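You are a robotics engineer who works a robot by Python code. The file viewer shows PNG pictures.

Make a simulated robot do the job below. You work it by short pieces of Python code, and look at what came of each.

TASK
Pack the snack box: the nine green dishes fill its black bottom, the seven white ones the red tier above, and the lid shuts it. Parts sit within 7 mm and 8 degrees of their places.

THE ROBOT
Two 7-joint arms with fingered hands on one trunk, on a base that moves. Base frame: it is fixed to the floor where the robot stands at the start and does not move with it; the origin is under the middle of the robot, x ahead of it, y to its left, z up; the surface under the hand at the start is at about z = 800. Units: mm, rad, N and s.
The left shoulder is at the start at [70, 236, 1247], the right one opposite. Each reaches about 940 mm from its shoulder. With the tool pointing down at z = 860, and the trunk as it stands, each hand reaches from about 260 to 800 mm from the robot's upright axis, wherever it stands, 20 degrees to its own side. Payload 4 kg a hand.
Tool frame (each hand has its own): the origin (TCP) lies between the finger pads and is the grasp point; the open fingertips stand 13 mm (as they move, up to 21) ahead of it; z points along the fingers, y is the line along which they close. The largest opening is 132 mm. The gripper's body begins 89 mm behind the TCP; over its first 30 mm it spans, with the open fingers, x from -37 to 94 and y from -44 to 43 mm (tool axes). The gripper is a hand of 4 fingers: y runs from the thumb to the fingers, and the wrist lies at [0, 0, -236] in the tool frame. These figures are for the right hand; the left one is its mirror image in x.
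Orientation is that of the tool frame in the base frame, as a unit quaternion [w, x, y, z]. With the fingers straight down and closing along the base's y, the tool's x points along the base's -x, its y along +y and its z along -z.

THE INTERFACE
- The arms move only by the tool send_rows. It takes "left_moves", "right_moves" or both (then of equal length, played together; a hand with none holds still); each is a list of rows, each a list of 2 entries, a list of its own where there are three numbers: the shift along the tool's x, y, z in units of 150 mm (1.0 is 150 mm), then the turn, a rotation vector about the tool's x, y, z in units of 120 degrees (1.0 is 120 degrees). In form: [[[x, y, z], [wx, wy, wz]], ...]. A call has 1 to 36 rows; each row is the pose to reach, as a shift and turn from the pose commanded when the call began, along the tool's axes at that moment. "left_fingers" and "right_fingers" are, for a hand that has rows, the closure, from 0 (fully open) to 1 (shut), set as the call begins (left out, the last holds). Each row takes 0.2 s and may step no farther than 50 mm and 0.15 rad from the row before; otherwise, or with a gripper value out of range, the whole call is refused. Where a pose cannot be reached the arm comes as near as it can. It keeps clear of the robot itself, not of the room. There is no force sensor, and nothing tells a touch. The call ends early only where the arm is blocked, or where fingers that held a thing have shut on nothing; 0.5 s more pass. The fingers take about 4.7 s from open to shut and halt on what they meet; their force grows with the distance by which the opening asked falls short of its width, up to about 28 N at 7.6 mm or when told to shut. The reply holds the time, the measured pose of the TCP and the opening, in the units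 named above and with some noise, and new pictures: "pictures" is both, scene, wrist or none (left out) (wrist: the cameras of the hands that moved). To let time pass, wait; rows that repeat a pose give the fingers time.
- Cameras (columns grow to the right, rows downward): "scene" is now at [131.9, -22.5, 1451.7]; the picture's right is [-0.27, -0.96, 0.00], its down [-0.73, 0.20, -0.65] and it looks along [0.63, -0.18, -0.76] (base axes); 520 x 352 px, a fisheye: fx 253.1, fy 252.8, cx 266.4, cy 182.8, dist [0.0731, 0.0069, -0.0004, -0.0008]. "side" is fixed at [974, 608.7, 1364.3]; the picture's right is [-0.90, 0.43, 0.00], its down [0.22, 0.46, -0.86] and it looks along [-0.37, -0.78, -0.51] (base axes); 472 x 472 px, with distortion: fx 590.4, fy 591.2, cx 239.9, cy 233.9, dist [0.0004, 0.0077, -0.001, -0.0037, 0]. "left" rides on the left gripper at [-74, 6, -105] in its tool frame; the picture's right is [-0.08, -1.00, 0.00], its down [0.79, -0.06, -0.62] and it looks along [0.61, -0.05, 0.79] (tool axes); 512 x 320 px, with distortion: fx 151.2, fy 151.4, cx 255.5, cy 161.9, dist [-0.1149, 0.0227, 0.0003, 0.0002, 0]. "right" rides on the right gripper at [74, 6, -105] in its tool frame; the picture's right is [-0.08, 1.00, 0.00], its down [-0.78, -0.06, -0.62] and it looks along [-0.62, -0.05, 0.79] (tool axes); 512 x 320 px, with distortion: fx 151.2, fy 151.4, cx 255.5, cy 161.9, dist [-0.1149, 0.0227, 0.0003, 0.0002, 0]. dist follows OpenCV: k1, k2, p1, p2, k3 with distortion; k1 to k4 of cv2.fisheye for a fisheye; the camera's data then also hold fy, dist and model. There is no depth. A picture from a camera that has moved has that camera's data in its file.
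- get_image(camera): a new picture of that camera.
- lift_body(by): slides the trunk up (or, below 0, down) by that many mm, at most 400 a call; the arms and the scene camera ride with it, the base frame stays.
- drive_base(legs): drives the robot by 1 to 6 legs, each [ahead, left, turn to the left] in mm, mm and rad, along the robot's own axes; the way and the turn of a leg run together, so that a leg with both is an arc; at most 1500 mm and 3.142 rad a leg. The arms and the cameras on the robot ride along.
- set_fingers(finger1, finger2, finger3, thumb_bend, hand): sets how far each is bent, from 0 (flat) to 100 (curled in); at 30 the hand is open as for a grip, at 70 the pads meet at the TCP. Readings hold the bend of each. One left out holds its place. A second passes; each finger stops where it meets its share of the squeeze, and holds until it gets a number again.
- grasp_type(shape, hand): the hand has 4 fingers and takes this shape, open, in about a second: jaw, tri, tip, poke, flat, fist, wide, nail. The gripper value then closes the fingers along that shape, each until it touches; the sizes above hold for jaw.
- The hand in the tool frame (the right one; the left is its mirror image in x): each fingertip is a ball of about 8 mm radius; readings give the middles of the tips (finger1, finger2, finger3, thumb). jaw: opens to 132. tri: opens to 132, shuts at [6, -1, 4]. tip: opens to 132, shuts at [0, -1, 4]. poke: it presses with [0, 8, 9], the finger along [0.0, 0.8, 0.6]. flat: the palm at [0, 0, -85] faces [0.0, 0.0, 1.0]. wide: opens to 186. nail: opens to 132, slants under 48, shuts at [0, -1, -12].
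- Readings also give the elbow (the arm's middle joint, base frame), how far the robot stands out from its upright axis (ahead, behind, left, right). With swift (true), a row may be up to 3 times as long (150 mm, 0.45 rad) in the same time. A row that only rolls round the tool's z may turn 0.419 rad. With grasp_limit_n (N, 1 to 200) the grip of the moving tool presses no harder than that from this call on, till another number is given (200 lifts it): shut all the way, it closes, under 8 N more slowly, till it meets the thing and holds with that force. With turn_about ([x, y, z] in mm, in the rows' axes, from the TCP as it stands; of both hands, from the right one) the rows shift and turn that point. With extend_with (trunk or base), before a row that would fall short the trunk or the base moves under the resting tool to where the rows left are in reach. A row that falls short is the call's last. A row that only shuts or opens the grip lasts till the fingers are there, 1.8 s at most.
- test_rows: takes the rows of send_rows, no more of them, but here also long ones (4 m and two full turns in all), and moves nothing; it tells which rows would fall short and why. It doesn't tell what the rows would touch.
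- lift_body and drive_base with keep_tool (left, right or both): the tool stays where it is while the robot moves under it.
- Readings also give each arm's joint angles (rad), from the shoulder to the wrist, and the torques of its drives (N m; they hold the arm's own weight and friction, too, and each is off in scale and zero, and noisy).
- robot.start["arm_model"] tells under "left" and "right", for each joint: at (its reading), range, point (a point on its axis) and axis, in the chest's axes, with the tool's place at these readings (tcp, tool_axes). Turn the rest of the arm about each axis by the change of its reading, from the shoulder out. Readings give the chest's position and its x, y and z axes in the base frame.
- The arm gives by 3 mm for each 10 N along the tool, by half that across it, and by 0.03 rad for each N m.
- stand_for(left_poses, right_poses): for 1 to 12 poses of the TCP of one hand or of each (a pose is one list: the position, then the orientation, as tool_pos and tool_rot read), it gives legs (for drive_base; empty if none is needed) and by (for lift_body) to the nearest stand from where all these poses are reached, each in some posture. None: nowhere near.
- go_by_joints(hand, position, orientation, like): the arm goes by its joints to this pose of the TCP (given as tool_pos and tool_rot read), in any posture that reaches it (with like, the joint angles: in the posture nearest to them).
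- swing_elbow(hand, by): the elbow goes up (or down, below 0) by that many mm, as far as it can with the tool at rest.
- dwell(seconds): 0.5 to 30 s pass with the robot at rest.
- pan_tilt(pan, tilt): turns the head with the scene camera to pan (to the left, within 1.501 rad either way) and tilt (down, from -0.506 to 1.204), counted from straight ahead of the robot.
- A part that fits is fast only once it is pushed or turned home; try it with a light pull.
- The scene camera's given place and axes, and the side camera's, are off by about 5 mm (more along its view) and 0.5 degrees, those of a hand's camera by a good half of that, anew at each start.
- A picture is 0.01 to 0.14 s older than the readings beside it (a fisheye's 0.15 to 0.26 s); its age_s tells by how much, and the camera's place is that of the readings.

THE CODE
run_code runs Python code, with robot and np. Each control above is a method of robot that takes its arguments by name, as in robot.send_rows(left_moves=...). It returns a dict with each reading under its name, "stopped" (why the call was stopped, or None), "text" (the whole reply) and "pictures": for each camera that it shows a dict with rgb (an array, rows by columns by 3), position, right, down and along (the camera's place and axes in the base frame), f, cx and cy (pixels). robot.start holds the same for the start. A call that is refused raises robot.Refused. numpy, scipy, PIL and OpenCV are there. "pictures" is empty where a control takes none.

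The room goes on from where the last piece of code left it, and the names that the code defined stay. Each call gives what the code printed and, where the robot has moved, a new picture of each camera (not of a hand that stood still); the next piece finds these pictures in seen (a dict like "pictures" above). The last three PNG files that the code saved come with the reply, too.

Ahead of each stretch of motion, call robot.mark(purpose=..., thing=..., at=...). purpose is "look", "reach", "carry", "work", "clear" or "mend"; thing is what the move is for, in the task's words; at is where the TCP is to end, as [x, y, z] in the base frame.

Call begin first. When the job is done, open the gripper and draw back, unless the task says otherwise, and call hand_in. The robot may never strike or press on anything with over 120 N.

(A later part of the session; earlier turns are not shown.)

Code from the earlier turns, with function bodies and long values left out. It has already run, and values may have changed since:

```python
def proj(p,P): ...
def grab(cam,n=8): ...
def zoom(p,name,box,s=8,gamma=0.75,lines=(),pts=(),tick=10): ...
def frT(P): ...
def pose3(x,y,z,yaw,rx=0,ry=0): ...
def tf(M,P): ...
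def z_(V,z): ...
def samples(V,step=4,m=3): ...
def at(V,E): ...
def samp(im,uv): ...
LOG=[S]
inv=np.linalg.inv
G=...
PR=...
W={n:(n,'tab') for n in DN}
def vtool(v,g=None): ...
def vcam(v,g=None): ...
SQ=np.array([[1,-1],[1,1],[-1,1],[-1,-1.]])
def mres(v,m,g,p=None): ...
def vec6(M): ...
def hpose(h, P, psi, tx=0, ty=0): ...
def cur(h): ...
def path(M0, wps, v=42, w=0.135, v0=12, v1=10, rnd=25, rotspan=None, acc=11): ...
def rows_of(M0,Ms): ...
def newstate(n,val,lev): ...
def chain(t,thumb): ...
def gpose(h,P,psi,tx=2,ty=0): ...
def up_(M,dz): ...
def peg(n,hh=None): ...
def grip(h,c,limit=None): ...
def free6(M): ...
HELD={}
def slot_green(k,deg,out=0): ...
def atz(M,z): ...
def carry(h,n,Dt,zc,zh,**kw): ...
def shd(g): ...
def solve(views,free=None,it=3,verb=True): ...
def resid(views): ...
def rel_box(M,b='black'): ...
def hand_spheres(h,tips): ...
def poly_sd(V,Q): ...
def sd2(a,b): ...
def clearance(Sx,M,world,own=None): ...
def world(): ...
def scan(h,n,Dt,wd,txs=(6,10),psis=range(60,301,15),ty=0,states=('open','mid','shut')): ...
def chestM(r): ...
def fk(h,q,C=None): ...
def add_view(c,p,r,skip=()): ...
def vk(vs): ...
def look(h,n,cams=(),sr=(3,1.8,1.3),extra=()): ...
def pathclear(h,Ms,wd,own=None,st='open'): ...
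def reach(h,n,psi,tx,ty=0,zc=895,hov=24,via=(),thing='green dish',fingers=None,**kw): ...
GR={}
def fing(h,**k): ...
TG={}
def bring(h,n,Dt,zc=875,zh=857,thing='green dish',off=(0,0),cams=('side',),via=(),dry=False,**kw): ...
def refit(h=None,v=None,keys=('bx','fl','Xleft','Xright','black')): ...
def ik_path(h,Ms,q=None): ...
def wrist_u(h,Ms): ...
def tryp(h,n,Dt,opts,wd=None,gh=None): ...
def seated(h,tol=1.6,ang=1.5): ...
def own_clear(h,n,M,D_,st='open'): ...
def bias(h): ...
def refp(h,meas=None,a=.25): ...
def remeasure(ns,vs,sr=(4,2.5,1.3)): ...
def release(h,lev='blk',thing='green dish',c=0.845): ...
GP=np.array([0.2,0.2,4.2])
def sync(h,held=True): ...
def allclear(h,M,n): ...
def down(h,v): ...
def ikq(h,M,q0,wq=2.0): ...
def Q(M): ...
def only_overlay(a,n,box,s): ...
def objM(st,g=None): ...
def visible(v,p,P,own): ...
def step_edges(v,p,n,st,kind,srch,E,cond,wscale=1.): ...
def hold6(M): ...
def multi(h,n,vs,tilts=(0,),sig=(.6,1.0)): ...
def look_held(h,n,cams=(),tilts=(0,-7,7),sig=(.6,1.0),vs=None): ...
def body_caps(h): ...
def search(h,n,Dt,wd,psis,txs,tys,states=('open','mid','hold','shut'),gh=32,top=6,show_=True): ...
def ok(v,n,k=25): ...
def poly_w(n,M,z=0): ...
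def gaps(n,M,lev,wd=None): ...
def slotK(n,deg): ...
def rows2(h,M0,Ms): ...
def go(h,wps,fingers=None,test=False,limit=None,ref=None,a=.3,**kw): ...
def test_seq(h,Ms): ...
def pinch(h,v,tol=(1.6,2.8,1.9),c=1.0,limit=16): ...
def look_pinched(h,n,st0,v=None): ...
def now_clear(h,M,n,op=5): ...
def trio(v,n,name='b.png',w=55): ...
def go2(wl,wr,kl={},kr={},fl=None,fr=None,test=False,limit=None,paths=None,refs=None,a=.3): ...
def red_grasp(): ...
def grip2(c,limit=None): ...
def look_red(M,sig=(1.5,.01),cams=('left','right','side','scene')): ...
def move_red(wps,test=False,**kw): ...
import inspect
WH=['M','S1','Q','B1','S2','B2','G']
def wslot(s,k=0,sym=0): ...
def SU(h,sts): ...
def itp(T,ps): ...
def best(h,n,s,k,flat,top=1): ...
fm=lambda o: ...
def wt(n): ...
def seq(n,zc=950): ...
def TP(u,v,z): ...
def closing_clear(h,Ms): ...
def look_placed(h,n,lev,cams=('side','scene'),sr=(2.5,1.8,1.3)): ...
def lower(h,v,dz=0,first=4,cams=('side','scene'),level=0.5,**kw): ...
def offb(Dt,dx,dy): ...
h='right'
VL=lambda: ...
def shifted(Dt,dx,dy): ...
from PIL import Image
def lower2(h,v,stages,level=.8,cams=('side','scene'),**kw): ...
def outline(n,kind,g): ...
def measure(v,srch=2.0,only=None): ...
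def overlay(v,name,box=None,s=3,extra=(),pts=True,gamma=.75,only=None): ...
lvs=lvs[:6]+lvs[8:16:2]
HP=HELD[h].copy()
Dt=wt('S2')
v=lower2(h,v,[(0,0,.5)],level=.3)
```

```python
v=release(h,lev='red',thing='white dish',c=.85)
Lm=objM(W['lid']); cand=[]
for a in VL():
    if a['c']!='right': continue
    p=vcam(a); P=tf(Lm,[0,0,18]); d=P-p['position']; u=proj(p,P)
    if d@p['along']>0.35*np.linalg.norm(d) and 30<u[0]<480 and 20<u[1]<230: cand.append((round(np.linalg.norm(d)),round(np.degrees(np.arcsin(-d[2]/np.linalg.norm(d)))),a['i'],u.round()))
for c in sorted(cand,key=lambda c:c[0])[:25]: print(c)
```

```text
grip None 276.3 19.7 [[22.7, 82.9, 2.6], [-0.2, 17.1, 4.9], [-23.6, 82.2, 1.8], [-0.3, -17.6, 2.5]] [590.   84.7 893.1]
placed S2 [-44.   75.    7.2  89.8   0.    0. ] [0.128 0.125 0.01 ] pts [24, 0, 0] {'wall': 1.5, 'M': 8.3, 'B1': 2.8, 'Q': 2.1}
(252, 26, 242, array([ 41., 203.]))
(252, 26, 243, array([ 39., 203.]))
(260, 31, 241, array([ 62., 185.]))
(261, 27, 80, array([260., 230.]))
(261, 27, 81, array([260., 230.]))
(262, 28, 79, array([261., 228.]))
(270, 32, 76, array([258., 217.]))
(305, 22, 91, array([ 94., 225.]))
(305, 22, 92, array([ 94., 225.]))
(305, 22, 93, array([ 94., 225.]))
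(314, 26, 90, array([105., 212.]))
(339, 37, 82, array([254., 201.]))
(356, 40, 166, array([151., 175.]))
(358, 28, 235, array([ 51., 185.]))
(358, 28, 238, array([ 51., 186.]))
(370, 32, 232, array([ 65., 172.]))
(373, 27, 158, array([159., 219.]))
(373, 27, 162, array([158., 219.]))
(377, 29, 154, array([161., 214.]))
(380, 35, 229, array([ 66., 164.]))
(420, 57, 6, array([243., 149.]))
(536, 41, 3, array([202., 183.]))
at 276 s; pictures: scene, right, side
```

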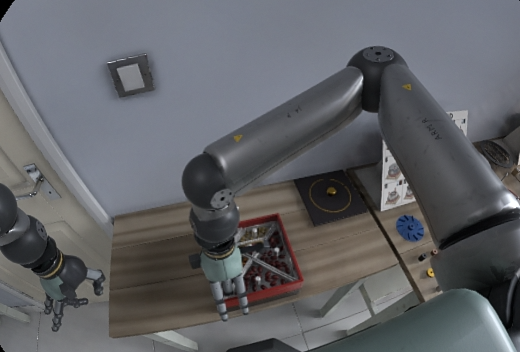

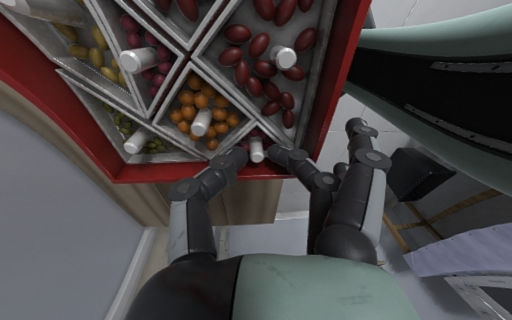

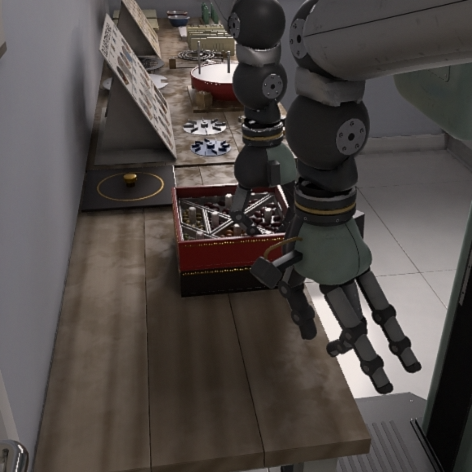

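```python
from PIL import ImageDraw
import cv2
def knob_view(p,Lm,rings=(),w=32,s=9):
    C=tf(Lm,[0,0,18]); d=C-p['position']; D_=np.linalg.norm(d); d/=D_; rx=np.cross(d,[0,0,1]); rx/=np.linalg.norm(rx); dn=np.cross(d,rx)
    g=(np.arange(2*w*s)+.5)/s-w; P=C+g[None,:,None]*rx+g[:,None,None]*dn; u=proj(p,P.reshape(-1,3)).reshape(len(g),len(g),2).astype(np.float32)
    im=cv2.remap(np.asarray(p['rgb'],np.float32),u[...,0],u[...,1],cv2.INTER_CUBIC); im=Image.fromarray((np.clip(im/170,0,1)**.65*255).astype(np.uint8)); dr=ImageDraw.Draw(im)
    for r_,z in rings:
        t=np.linspace(0,2*np.pi,40); Q=tf(Lm,np.c_[r_*np.cos(t),r_*np.sin(t),t*0+z])-p['position']; Q=Q/(Q@d)[:,None]*D_
        for q in Q: x,y=(q@rx+w)*s,(q@dn+w)*s; dr.ellipse([x-1,y-1,x+1,y+1],fill=(0,255,255))
    return np.array(im)
VI={a['i']:a for a in VL()}; sv=[a for a in VL() if a['c']=='side'][-1]
ps=[vcam(VI[i]) for i in(242,241,235)]+[vcam(sv)]
Image.fromarray(np.vstack([np.hstack([knob_view(p,Lm,w=26,s=8) for p in ps]),np.hstack([knob_view(p,Lm,[(13,28),(13,22),(8,6)],w=26,s=8) for p in ps])])).save('a.png')
```

```text
at 276 s; pictures: a.png
```

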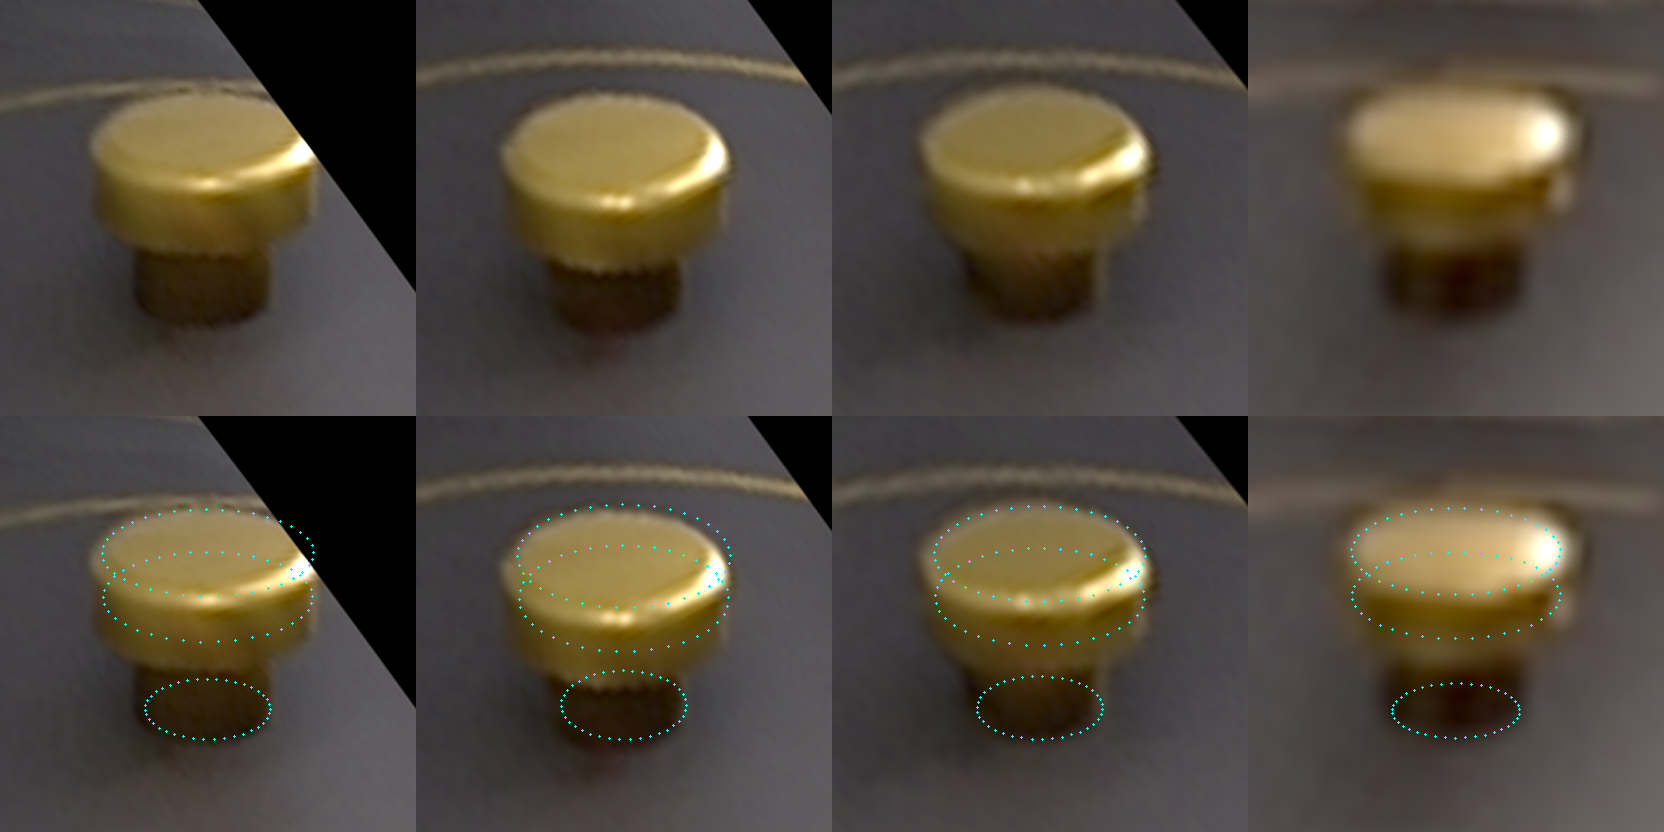

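```python
h='right'; GH=22.3
Mg=gpose(h,peg('lid'),268,3,0); GR[h]=('lid',268,3,0)
print(wrist_u(h,path(cur(h),[atz(Mg,930),Mg],v=15,w=.06)))
SW=hand_spheres(h,np.array([[23,80,3],[0,29,5],[-23,80,3],[0,-31,3.4]]))
wp=[atz(cur(h),932),atz(Mg,922),up_(Mg,24)]; kw=dict(v=38,v0=11,v1=9,rnd=22); Ms=path(cur(h),wp,**kw)
def op_clear(Ms,c0,c1):
    o=[]
    for i,M in enumerate([cur(h)]+Ms):
        c=max(c1,c0-(i+.5)*.2/4.7); o.append(clearance(hand_spheres(h,np.array([[23,82,2.5],[0,74-66*c,5],[-23,82,2.5],[0,-76+67*c,3.4]])),M,world()))
    return o
print(op_clear(Ms,.85,.68)); print(clearance(SW,Mg,world(),'lid'),robot.test_rows(right_moves=rows_of(cur(h),Ms+[Mg]))['text'].split('\n')[0])
for i in range(4): print(robot.get_image(camera='right')['pictures']['right']['position'])
```

```text
(array([ 825., -298., 1105.]), array([ 1.72,  0.74, -2.24,  1.37, -1.07,  0.25, -0.89]))
[(-0.6, 'S2:11'), (1.8, 'red:11'), (14.7, 'red:11'), (23.7, 'Q:11'), (23.3, 'red:2'), (22.6, 'S1:11'), (25.2, 'B2:5'), (17.8, 'red:11'), (16.4, 'red:11'), (30.4, 'red:8'), (55.0, 'red:8'), (49.0, 'wall:9'), (39.6, 'wall:9'), (30.3, 'wall:9'), (22.2, 'wall:9'), (20.5, 'wall:9'), (20.5, 'wall:9'), (20.5, 'wall:9'), (14.5, 'lid:11')]
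(16.4, 'table:11') every row is in reach
[ 572.3 -173.8  991.9]
[ 572.3 -173.8  991.9]
[ 572.3 -173.8  991.9]
[ 572.3 -173.8  991.9]
at 276 s; pictures: scene, side
```

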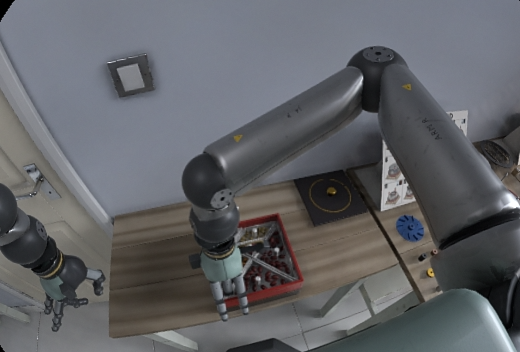

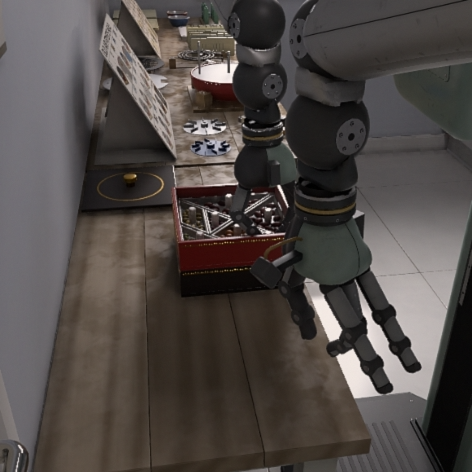

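```python
Mv=hpose(h,TP(660,-36,942),273,3,3)
robot.mark(purpose='reach',thing='lid',at=Mg[:3,3].round().tolist())
go(h,[atz(cur(h),934),Mv],v=36,v0=10,v1=16,rnd=20)
vs=[add_view(c,grab(c,4),LOG[-1]) for c in('right','side','scene','left')]; v=vs[0]; VREF=vs
remeasure(['red'],[v],sr=(2.5,1.3)); remeasure(WH,[v],sr=(2.5,1.3))
for n in WH:
    d=free6(inv(wt(n))@objM(W[n])); r_=np.concatenate([mres(v,m,G) for m in v['ms'] if m['n']==n]+[np.zeros(0)]); print(n,'off',np.hypot(*d[:2]).round(1),np.degrees(d[3]).round(1),len(r_),np.median(np.abs(r_)).round(2))
overlay(v,'a.png',(130,10,400,220),4,pts=False,only=['red']+WH); zoom(v['p'],'b.png',(130,10,400,220),4)
```

```text
7 rows; stopped None T [658.8 -35.7 940.9] psi 273.0 err [-1.   0.6 -1.1] [ 0.06 -0.03  0.02] vs cmd [-0.8  1.  -1.1] q [ 1.87  0.55 -1.92  2.14 -1.23  0.16 -0.05]
  red [0.  0.2 0.2] moved [ 0.3 -0.2] [0.17 0.16 0.  ]
  M [ 61.8  60.4 224.9] moved [0.4 0.5] [0.46 0.59 0.01]
  S1 [ 30.   -0.5 359.9] moved [-0.   0.1] [0.22 0.27 0.01]
  Q [ -1.1  45.7 134.8] moved [-1.   0.1] [0.37 0.36 0.01]
  B1 [-59.6   1.3 179.9] moved [-0.2  0.4] [0.4  0.36 0.01]
  S2 [-42.8  73.6  89.5] moved [ 1.1 -2. ] [0.71 0.48 0.02]
  B2 [ -1.2 -61.  269.8] moved [ 0.1 -0.2] [0.2 0.2 0. ]
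  G [ 66.3 -22.9  89.5] moved [0.1 0.3] [0.21 0.26 0.01]
M off 1.6 -0.1 24 0.22
S1 off 0.6 -0.1 38 0.4
Q off 1.3 -0.2 30 0.5
B1 off 1.3 -0.1 46 0.26
S2 off 2.5 -0.5 13 0.49
B2 off 1.7 -0.2 67 0.17
G off 1.3 -0.5 45 0.23
at 278 s; pictures: scene, right, side, a.png, b.png
```

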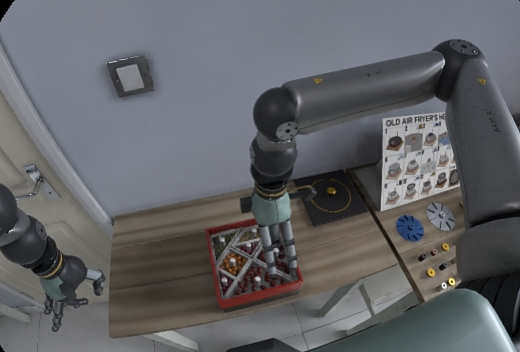

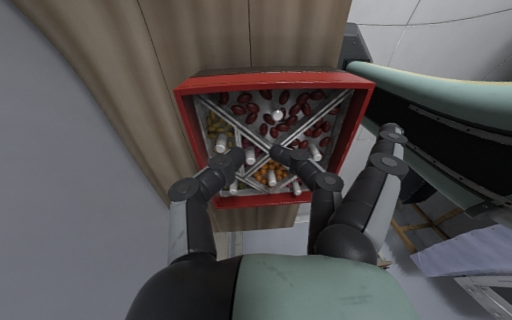

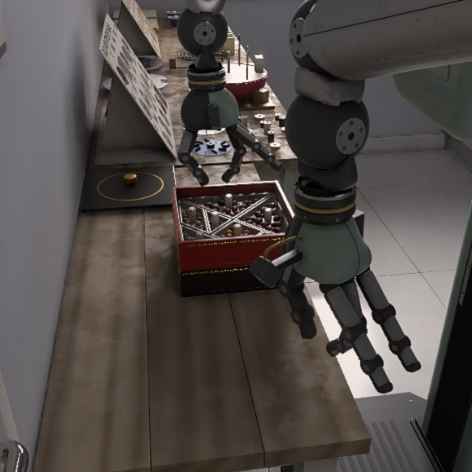

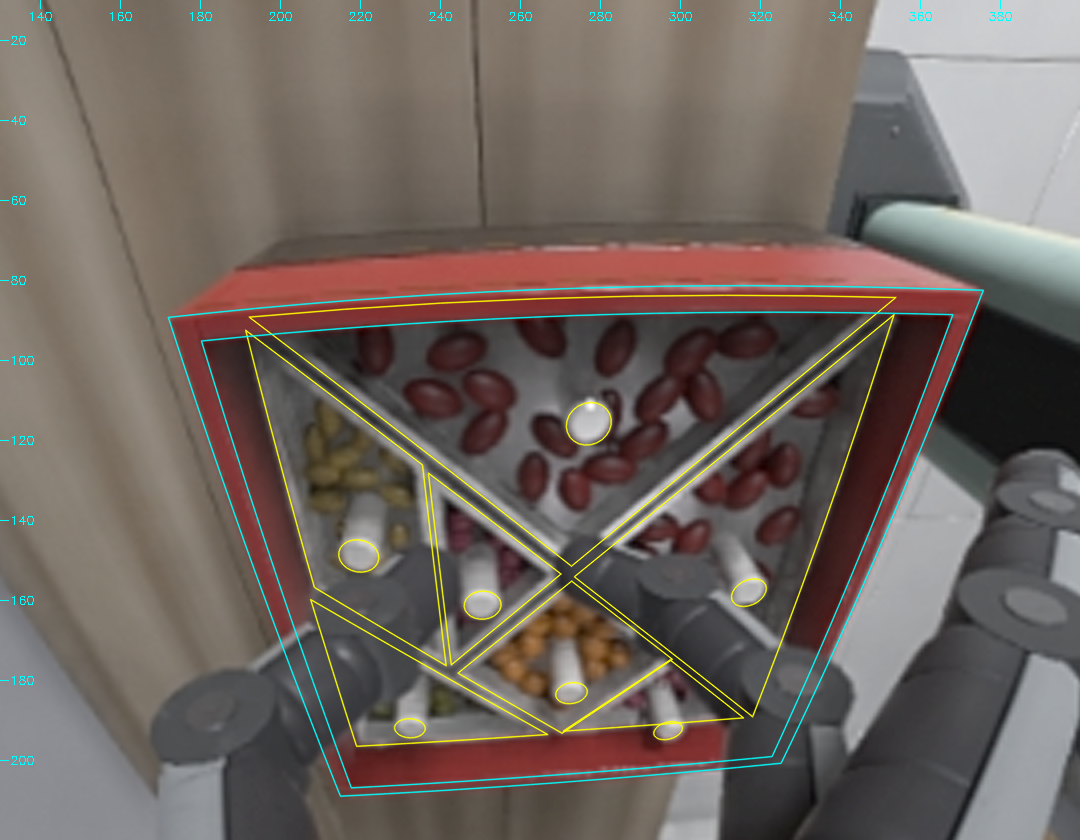

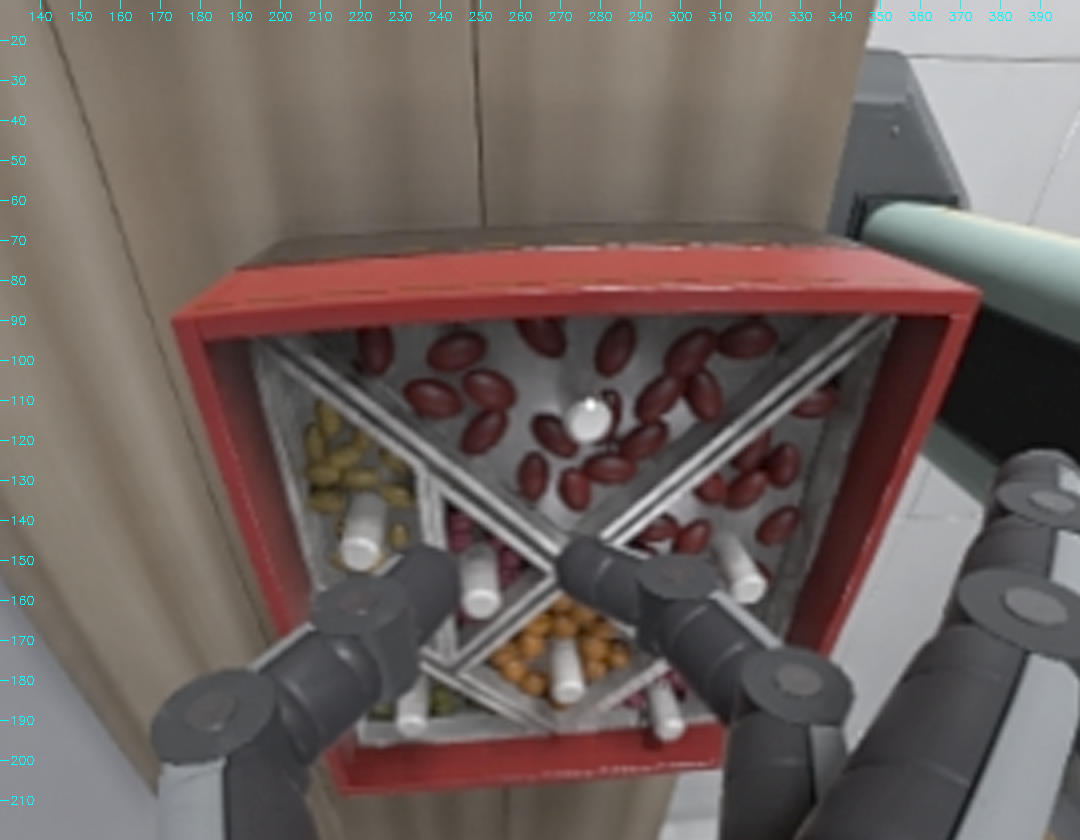

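```python
wp=[atz(Mg,915),up_(Mg,24)]; kw=dict(v=38,v0=14,v1=9,rnd=24); print(min(op_clear(path(cur(h),wp,**kw),.85,.68)))
go(h,wp,fingers=.68,**kw); print(LOG[-1][h+'_fingertips'],LOG[-1][h+'_grip_width'])
vs=[add_view(c,grab(c,6),LOG[-1]) for c in('right','side','scene','left')]; v=vs[0]; VREF=vs
p=vcam(v); Lm=objM(W['lid']); g_=np.arange(-110,110,.25)+.125
def lid_ortho(p,Lm,z=6):
    P=tf(Lm,np.stack([np.repeat(-g_[:,None],len(g_),1),np.repeat(-g_[None],len(g_),0),np.full((len(g_),len(g_)),float(z))],-1).reshape(-1,3)); u=np.nan_to_num(proj(p,P),nan=-9).reshape(len(g_),len(g_),2).astype(np.float32)
    return cv2.remap(np.asarray(p['rgb'],np.float32),u[...,0],u[...,1],cv2.INTER_CUBIC)
im=lid_ortho(p,Lm); Image.fromarray((np.clip(im/200,0,1)**.7*255).astype(np.uint8)).save('a.png')
yel=im[...,0]-im[...,2]; rr=np.hypot(g_[:,None],g_[None]); print([(r_,int(yel[(rr>r_-.5)&(rr<r_+.5)].mean())) for r_ in range(58,76)])
zoom(vs[2]['p'],'b.png',(195,205,315,320),8)
```

```text
(14.5, 'lid:11')
13 rows; stopped None T [ 813.7 -296.7  854.4] psi 268.2 err [ 1.5  0.2 -0. ] [-0.1  -0.11  0.2 ] vs cmd [ 1.4  0.5 -0.4] q [ 1.76  0.78 -2.19  1.42 -1.14  0.23 -0.89]
[[23.4, 102.0, -12.2], [0.3, 28.8, 5.6], [-23.8, 101.8, -12.1], [-0.1, -31.1, 3.2]] 41.9
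[(58, 0), (59, 0), (60, 0), (61, 0), (62, 0), (63, 1), (64, 4), (65, 8), (66, 16), (67, 28), (68, 38), (69, 41), (70, 33), (71, 19), (72, 8), (73, 2), (74, 0), (75, 0)]
at 282 s; pictures: scene, right, side, a.png, b.png
```

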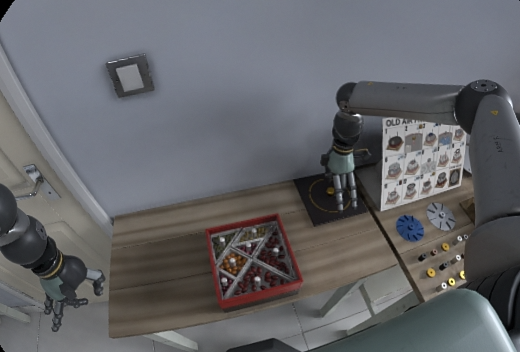

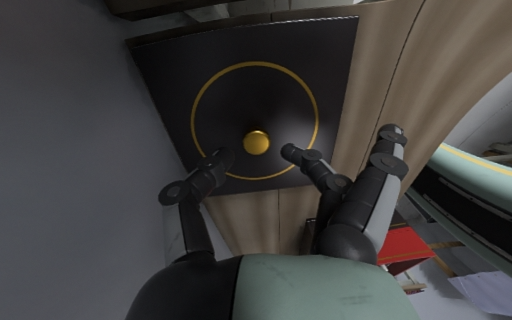

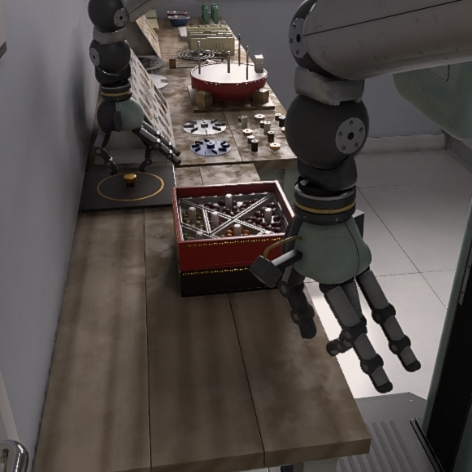

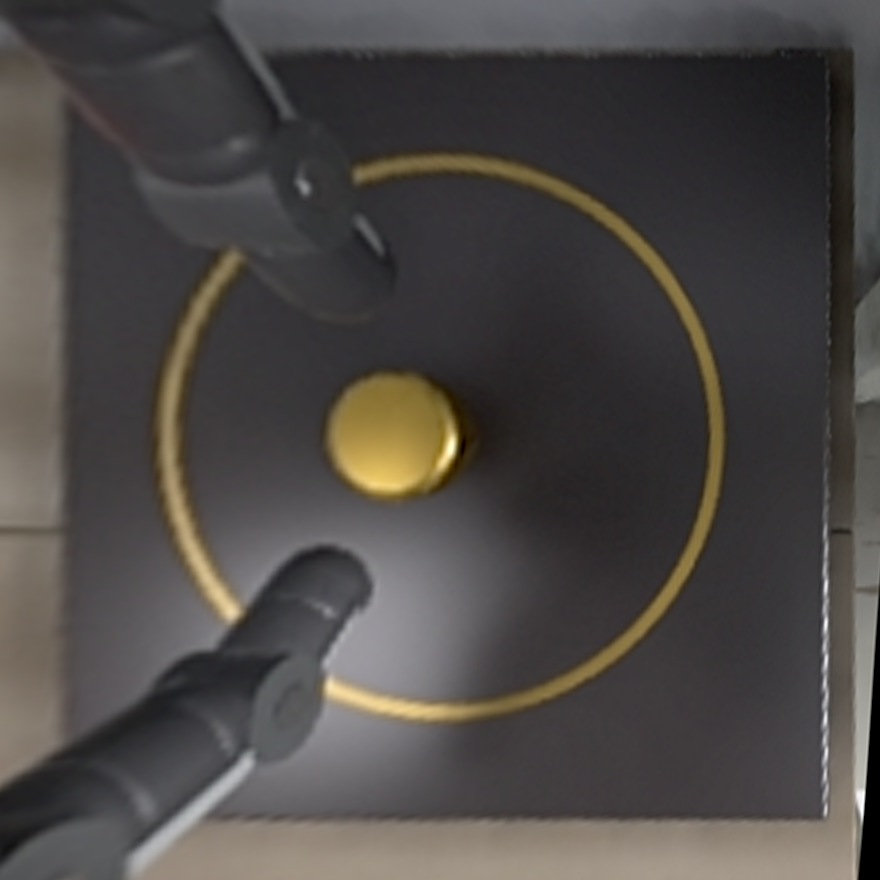

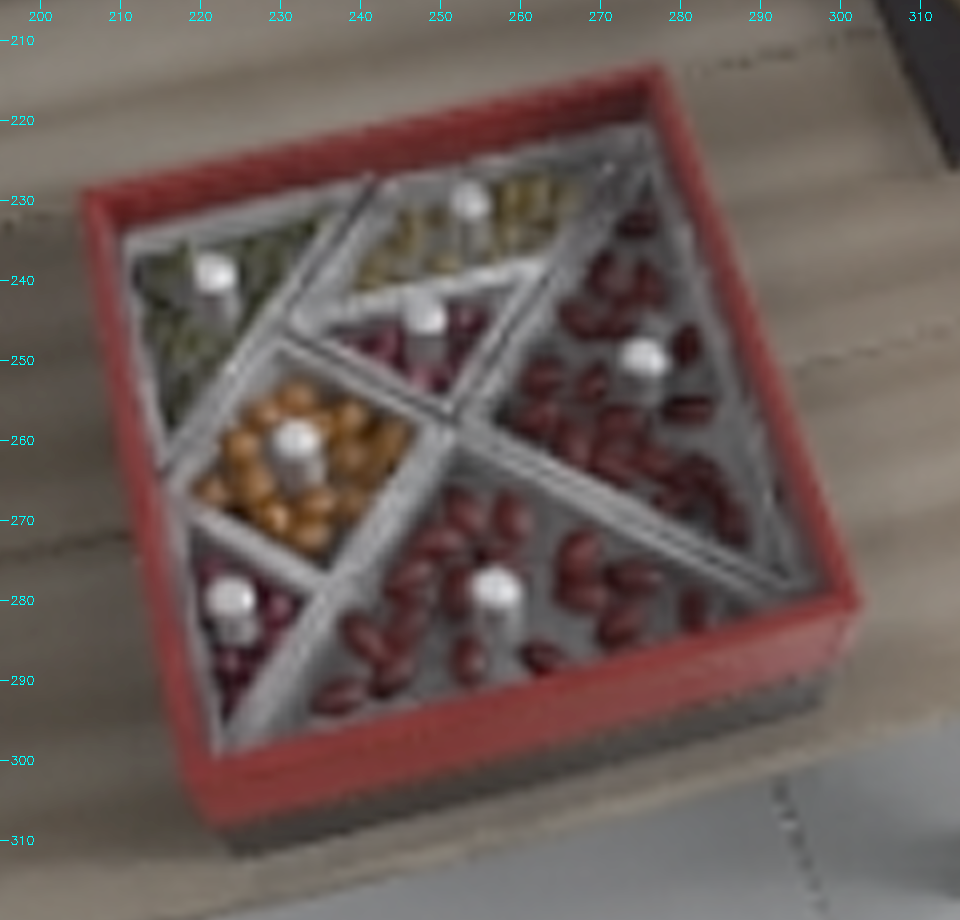

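```python
G['ld']=np.r_[G['ld'][:2],68.8]; PR['ld']=(np.array([96,6,68.8]),np.array([1.,1.,1.]))
t_=np.arange(120)*2*np.pi/120; RING=np.c_[np.cos(t_),np.sin(t_)]
_outline3=outline
def outline(n,kind,g):
    if kind=='ring': return RING*g['ld'][2],g['ld'][1]
    return _outline3(n,kind,g)
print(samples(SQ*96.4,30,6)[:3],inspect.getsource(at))
def ring_pts(v,srch):
    p=vcam(v); st=v['W']['lid']; M=objM(st); V,z=outline('lid','ring',G); E=np.c_[np.arange(120),np.zeros(120)]; Pw=tf(M,z_(V,z))
    ok_=visible(v,p,Pw,'lid')&((Pw-p['position'])@p['along']>.3*np.linalg.norm(Pw-p['position'],axis=1))
    C=tf(M,[0,0,20]); d=p['position']-Pw; d/=np.linalg.norm(d,axis=1)[:,None]; ok_&=np.linalg.norm(np.cross(C-Pw,d),axis=1)>20
    if ok_.sum()<5: return
    E,Pw=E[ok_],Pw[ok_]; N=RING[ok_]; T=np.c_[-N[:,1],N[:,0]]; u=proj(p,Pw); t=proj(p,tf(M,z_(V[ok_]+T,z)))-u; t/=np.linalg.norm(t,axis=1)[:,None]; nn=np.c_[t[:,1],-t[:,0]]
    sc=np.abs(((proj(p,tf(M,z_(V[ok_]+N,z)))-u)*nn).sum(1)); K=int(srch*10); gx=np.arange(-K-50,K+51)*.1; xs=np.arange(-50,51)*.1
    prof=np.mean([samp(v['p']['rgb'],u[:,None]+nn[:,None]*gx[None,:,None]+t[:,None]*j) for j in(-.7,0,.7)],0)@np.array([.6,.5,-.3])
    s_=np.maximum(.9,sc*1.3)[:,None]; f=(1-(xs/s_)**2)*np.exp(-(xs/s_)**2/2); f-=f.mean(1,keepdims=True); f/=np.abs(f).sum(1,keepdims=True)/2
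    rg=np.einsum('nok,nk->no',np.lib.stride_tricks.sliding_window_view(prof,101,axis=1),f); j=rg.argmax(1); good=(rg.max(1)>6)&(j>1)&(j<2*K-1)
    for q in range(4):
        g2=good&(E[:,0]//30==q)
        if g2.any(): v['ms'].append(dict(n='lid',st=st,kind='ring',E=E[g2],u=(u+nn*((j-K)*.1)[:,None])[g2],nn=nn[g2],w=np.ones(g2.sum())*1.3,sc=sc[g2]))
_measure3=measure
def measure(v,srch=2.0,only=None):
    _measure3(v,srch,only)
    if 'lid' in v['W'] and (only is None or 'lid' in only): ring_pts(v,srch)
use=lvs+[v,vs[1]]
for s_ in(3,1.5):
    for a in use: measure(a,s_,only=None if a in vs else ['lid']) if False else measure(a,s_,only=None if any(a is b for b in vs) else ['lid'])
    sd=solve(use,free=['lid_0','ld']+vk([v]),verb=False)
print(G['lid_0'],G['ld'],G['v%d'%v['i']],'knob in tool',tf(inv(vtool(v)),peg('lid')).round(1))
for m in v['ms']:
    if m['n']=='lid': print(m['kind'],len(m['u']),np.median(mres(v,m,G)/m['w']*.35).round(2),np.std(mres(v,m,G)/m['w']*.35).round(2))
overlay(v,'a.png',(110,0,390,220),4,only=['lid'])
Image.fromarray(knob_view(vcam(v),objM(W['lid']),[(14,27),(14,18),(8.5,6)])).save('b.png')
```

```text
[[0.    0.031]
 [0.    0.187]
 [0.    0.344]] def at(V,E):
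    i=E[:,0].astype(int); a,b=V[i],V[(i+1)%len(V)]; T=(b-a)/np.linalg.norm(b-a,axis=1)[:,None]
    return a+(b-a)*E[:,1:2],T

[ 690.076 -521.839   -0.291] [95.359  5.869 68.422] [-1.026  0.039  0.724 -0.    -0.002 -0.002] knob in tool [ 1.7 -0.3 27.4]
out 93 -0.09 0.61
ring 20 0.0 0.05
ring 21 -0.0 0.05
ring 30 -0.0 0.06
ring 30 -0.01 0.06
at 282 s; pictures: a.png, b.png
```

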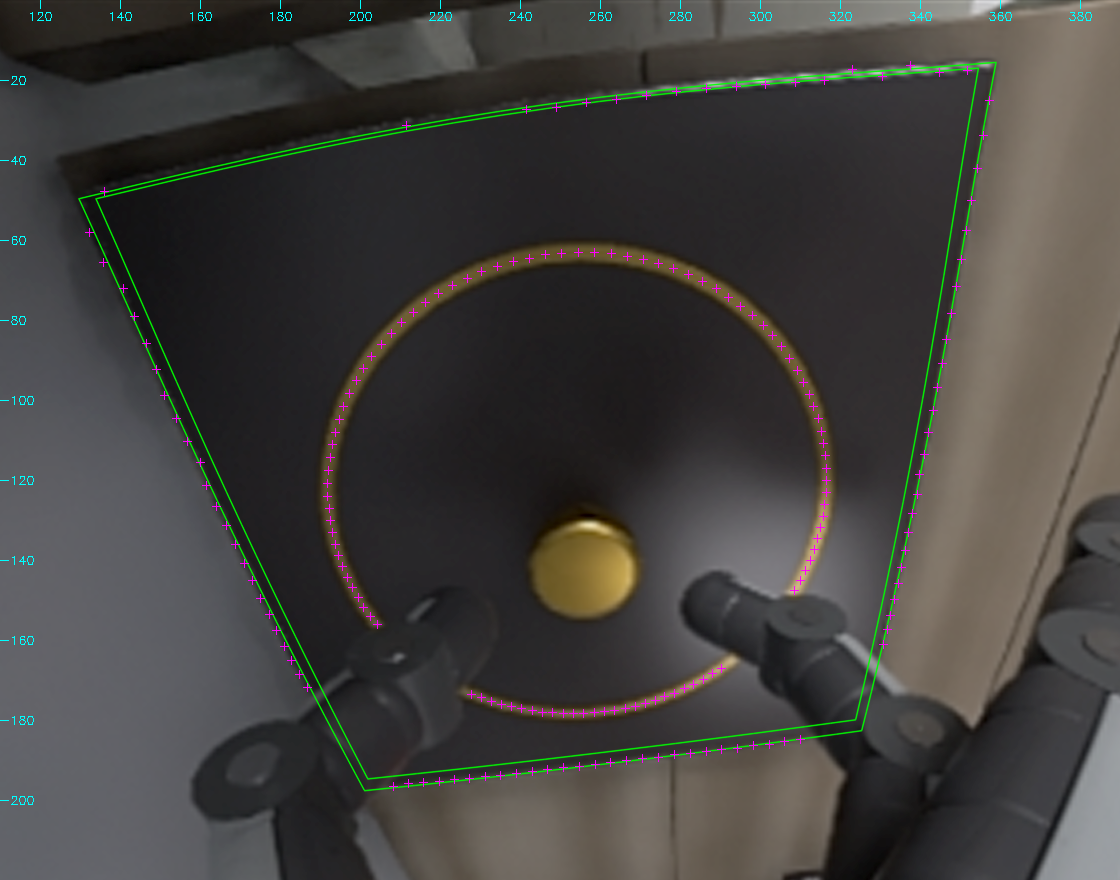

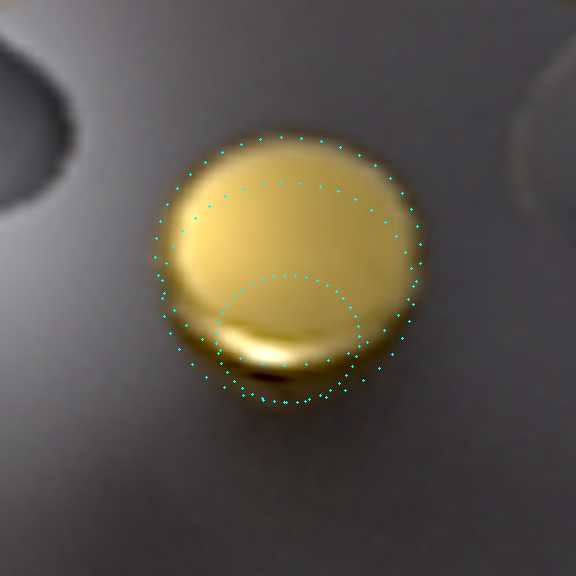

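```python
PR['lid_0']=(G['lid_0'].copy(),np.array([.5,.5,.01]))
Mg=gpose(h,peg('lid'),268,3,0)
go(h,[up_(Mg,12),up_(Mg,-.2)],ref=vtool(v),v=12,v0=8,v1=5,rnd=6,a=.6); v=look(h,'lid')
e=tf(inv(vtool(v)),peg('lid'))-GP; print(e); overlay(v,'a.png',(110,0,390,220),4,only=['lid'])
assert (np.abs(e)<[1.6,2.5,1.6]).all()
r=grip(h,1.0,20); v=look_pinched(h,'lid',W['lid']); HP=HELD[h].copy(); vp=v
overlay(v,'a.png',(110,0,390,220),4,only=['lid']); zoom(grab('side',6),'b.png',(90,135,190,215),10)
```

```text
4 rows; stopped None T [ 814.1 -297.9  831.3] psi 267.6 err [ 0.9 -1.1  1.1] [ 0.07  0.03 -0.38] vs cmd [ 2.  -0.3  0.4] q [ 1.71  0.76 -2.19  1.39 -1.11  0.22 -0.89]
look lid pts 186 moved [-0.  -0.3] -0.4 peg in tool [0.2 1.1 5.1] dv [-0.418  0.117 -0.037 -0.001  0.    -0.   ]
[-0.049  0.931  0.949]
grip None 284.8 22.3 [[23.0, 91.2, -3.4], [0.5, 19.3, 4.1], [-23.2, 91.4, -2.4], [0.1, -18.6, 3.5]] [ 814.  -297.6  831.4]
pinched lid slid [-0.1 -0.3] -0.2 peg in tool [0.5 1.1 4.4] fit 186 0.31 [190, 121, 147]
at 285 s; pictures: scene, right, side, a.png, b.png
```

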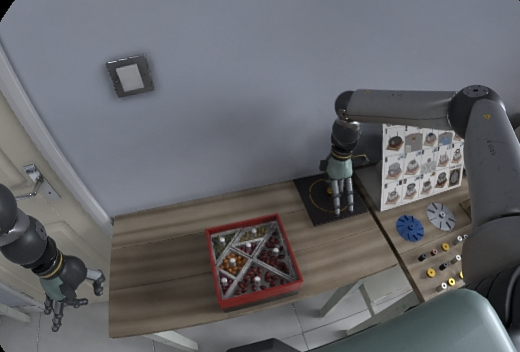

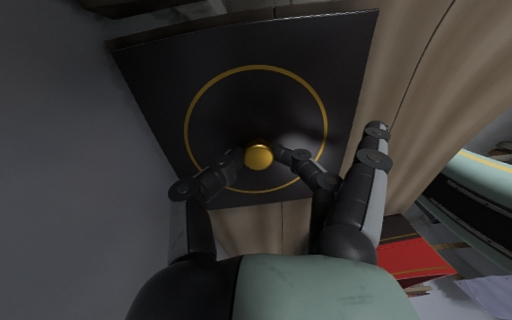

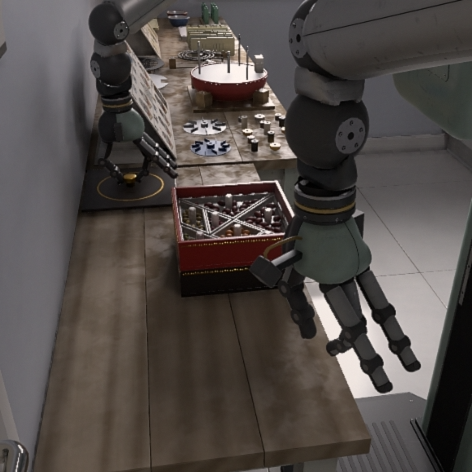

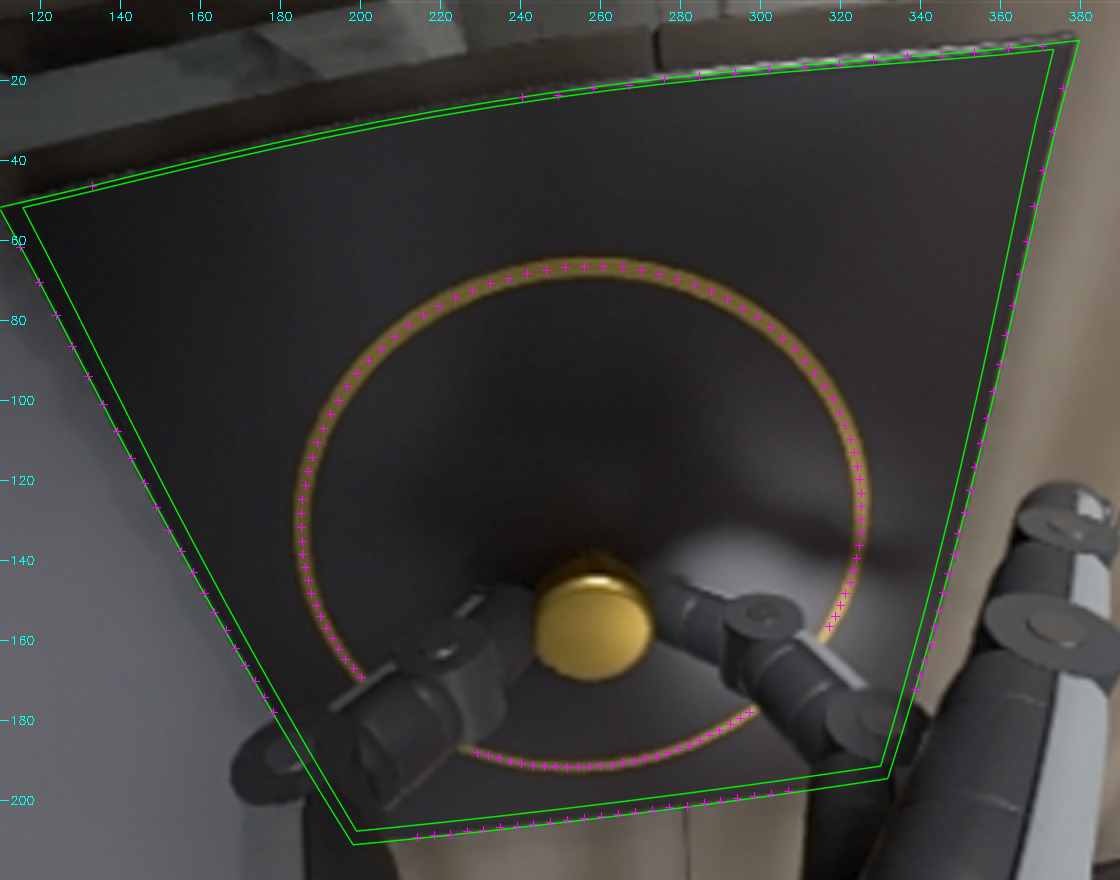

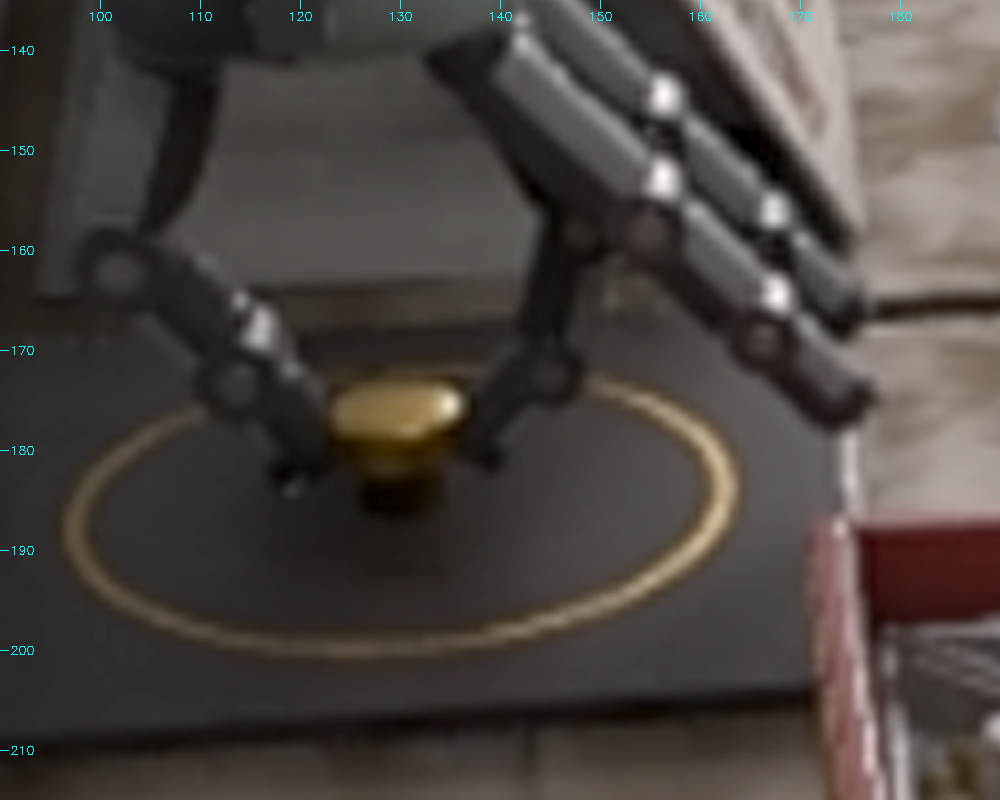

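```python
Lt=objM(W['red'])@pose3(0,0,G['bx'][2],0)
def look_lid(cams=('right','side','scene'),sig=(1.,.015),vs=None):
    k=newstate('lid',free6(cur(h)@HELD[h]),'free'); PR[k]=(G[k].copy(),np.r_[[sig[0]]*3,[sig[1]]*3])
    vs=vs or [add_view(c,grab(c,5),LOG[-1]) for c in cams]
    for a in vs: a['W']['lid']=W['lid']
    for s_ in(4,2.5,1.5):
        for a in vs: measure(a,s_)
        sd=solve(vs,free=[k]+vk(vs),verb=False)
    new=inv(vtool(vs[0]))@objM(W['lid']); d=vec6(inv(HELD[h])@new); HELD[h]=new
    r_=np.concatenate([mres(vs[0],m,G) for m in vs[0]['ms'] if m['n']=='lid'])
    print('in hand moved',d[:3].round(1),np.degrees(d[3:]).round(1),'knob',tf(new,[0,0,GH]).round(1),'fit',len(r_),np.median(np.abs(r_)).round(2),'rel red',rel_box(objM(W['lid'])),'sd',sd[k][:3].round(2),'dv',G['v%d'%vs[0]['i']][:3].round(1),LOG[-1][h+'_fingertips']); return vs
robot.mark(purpose='carry',thing='lid',at=(Lt@inv(HELD[h]))[:3,3].round().tolist())
M1=up_(cur(h),14); M1[:3,3]+=frT(np.array([-3.,1,0]))
go(h,[M1],v=8,v0=6,v1=8); vs=look_lid(); v=vs[0]
overlay(v,'a.png',(110,0,390,220),4,only=['lid'])
```

```text
3 rows; stopped None T [ 810.2 -296.3  845.4] psi 267.6 err [-0.6  0.6  0. ] [ 0.   -0.    0.09] vs cmd [0.3 0.5 0.1] q [ 1.74  0.78 -2.18  1.42 -1.13  0.22 -0.88]
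in hand moved [ 0.2  0.1 -0.3] [ 0.1 -0.3  0.8] knob [0.4 1.  4.7] fit 181 0.39 rel red [ 173.9 -304.4  -31.9    0.5    0.2   -0.3] sd [0.15 0.4  0.21] dv [-0.2 -1.1  0.3] [[22.9, 79.2, 2.3], [0.5, 19.3, 4.1], [-23.4, 83.7, 2.3], [0.1, -18.6, 3.5]]
at 286 s; pictures: scene, right, side, a.png
```

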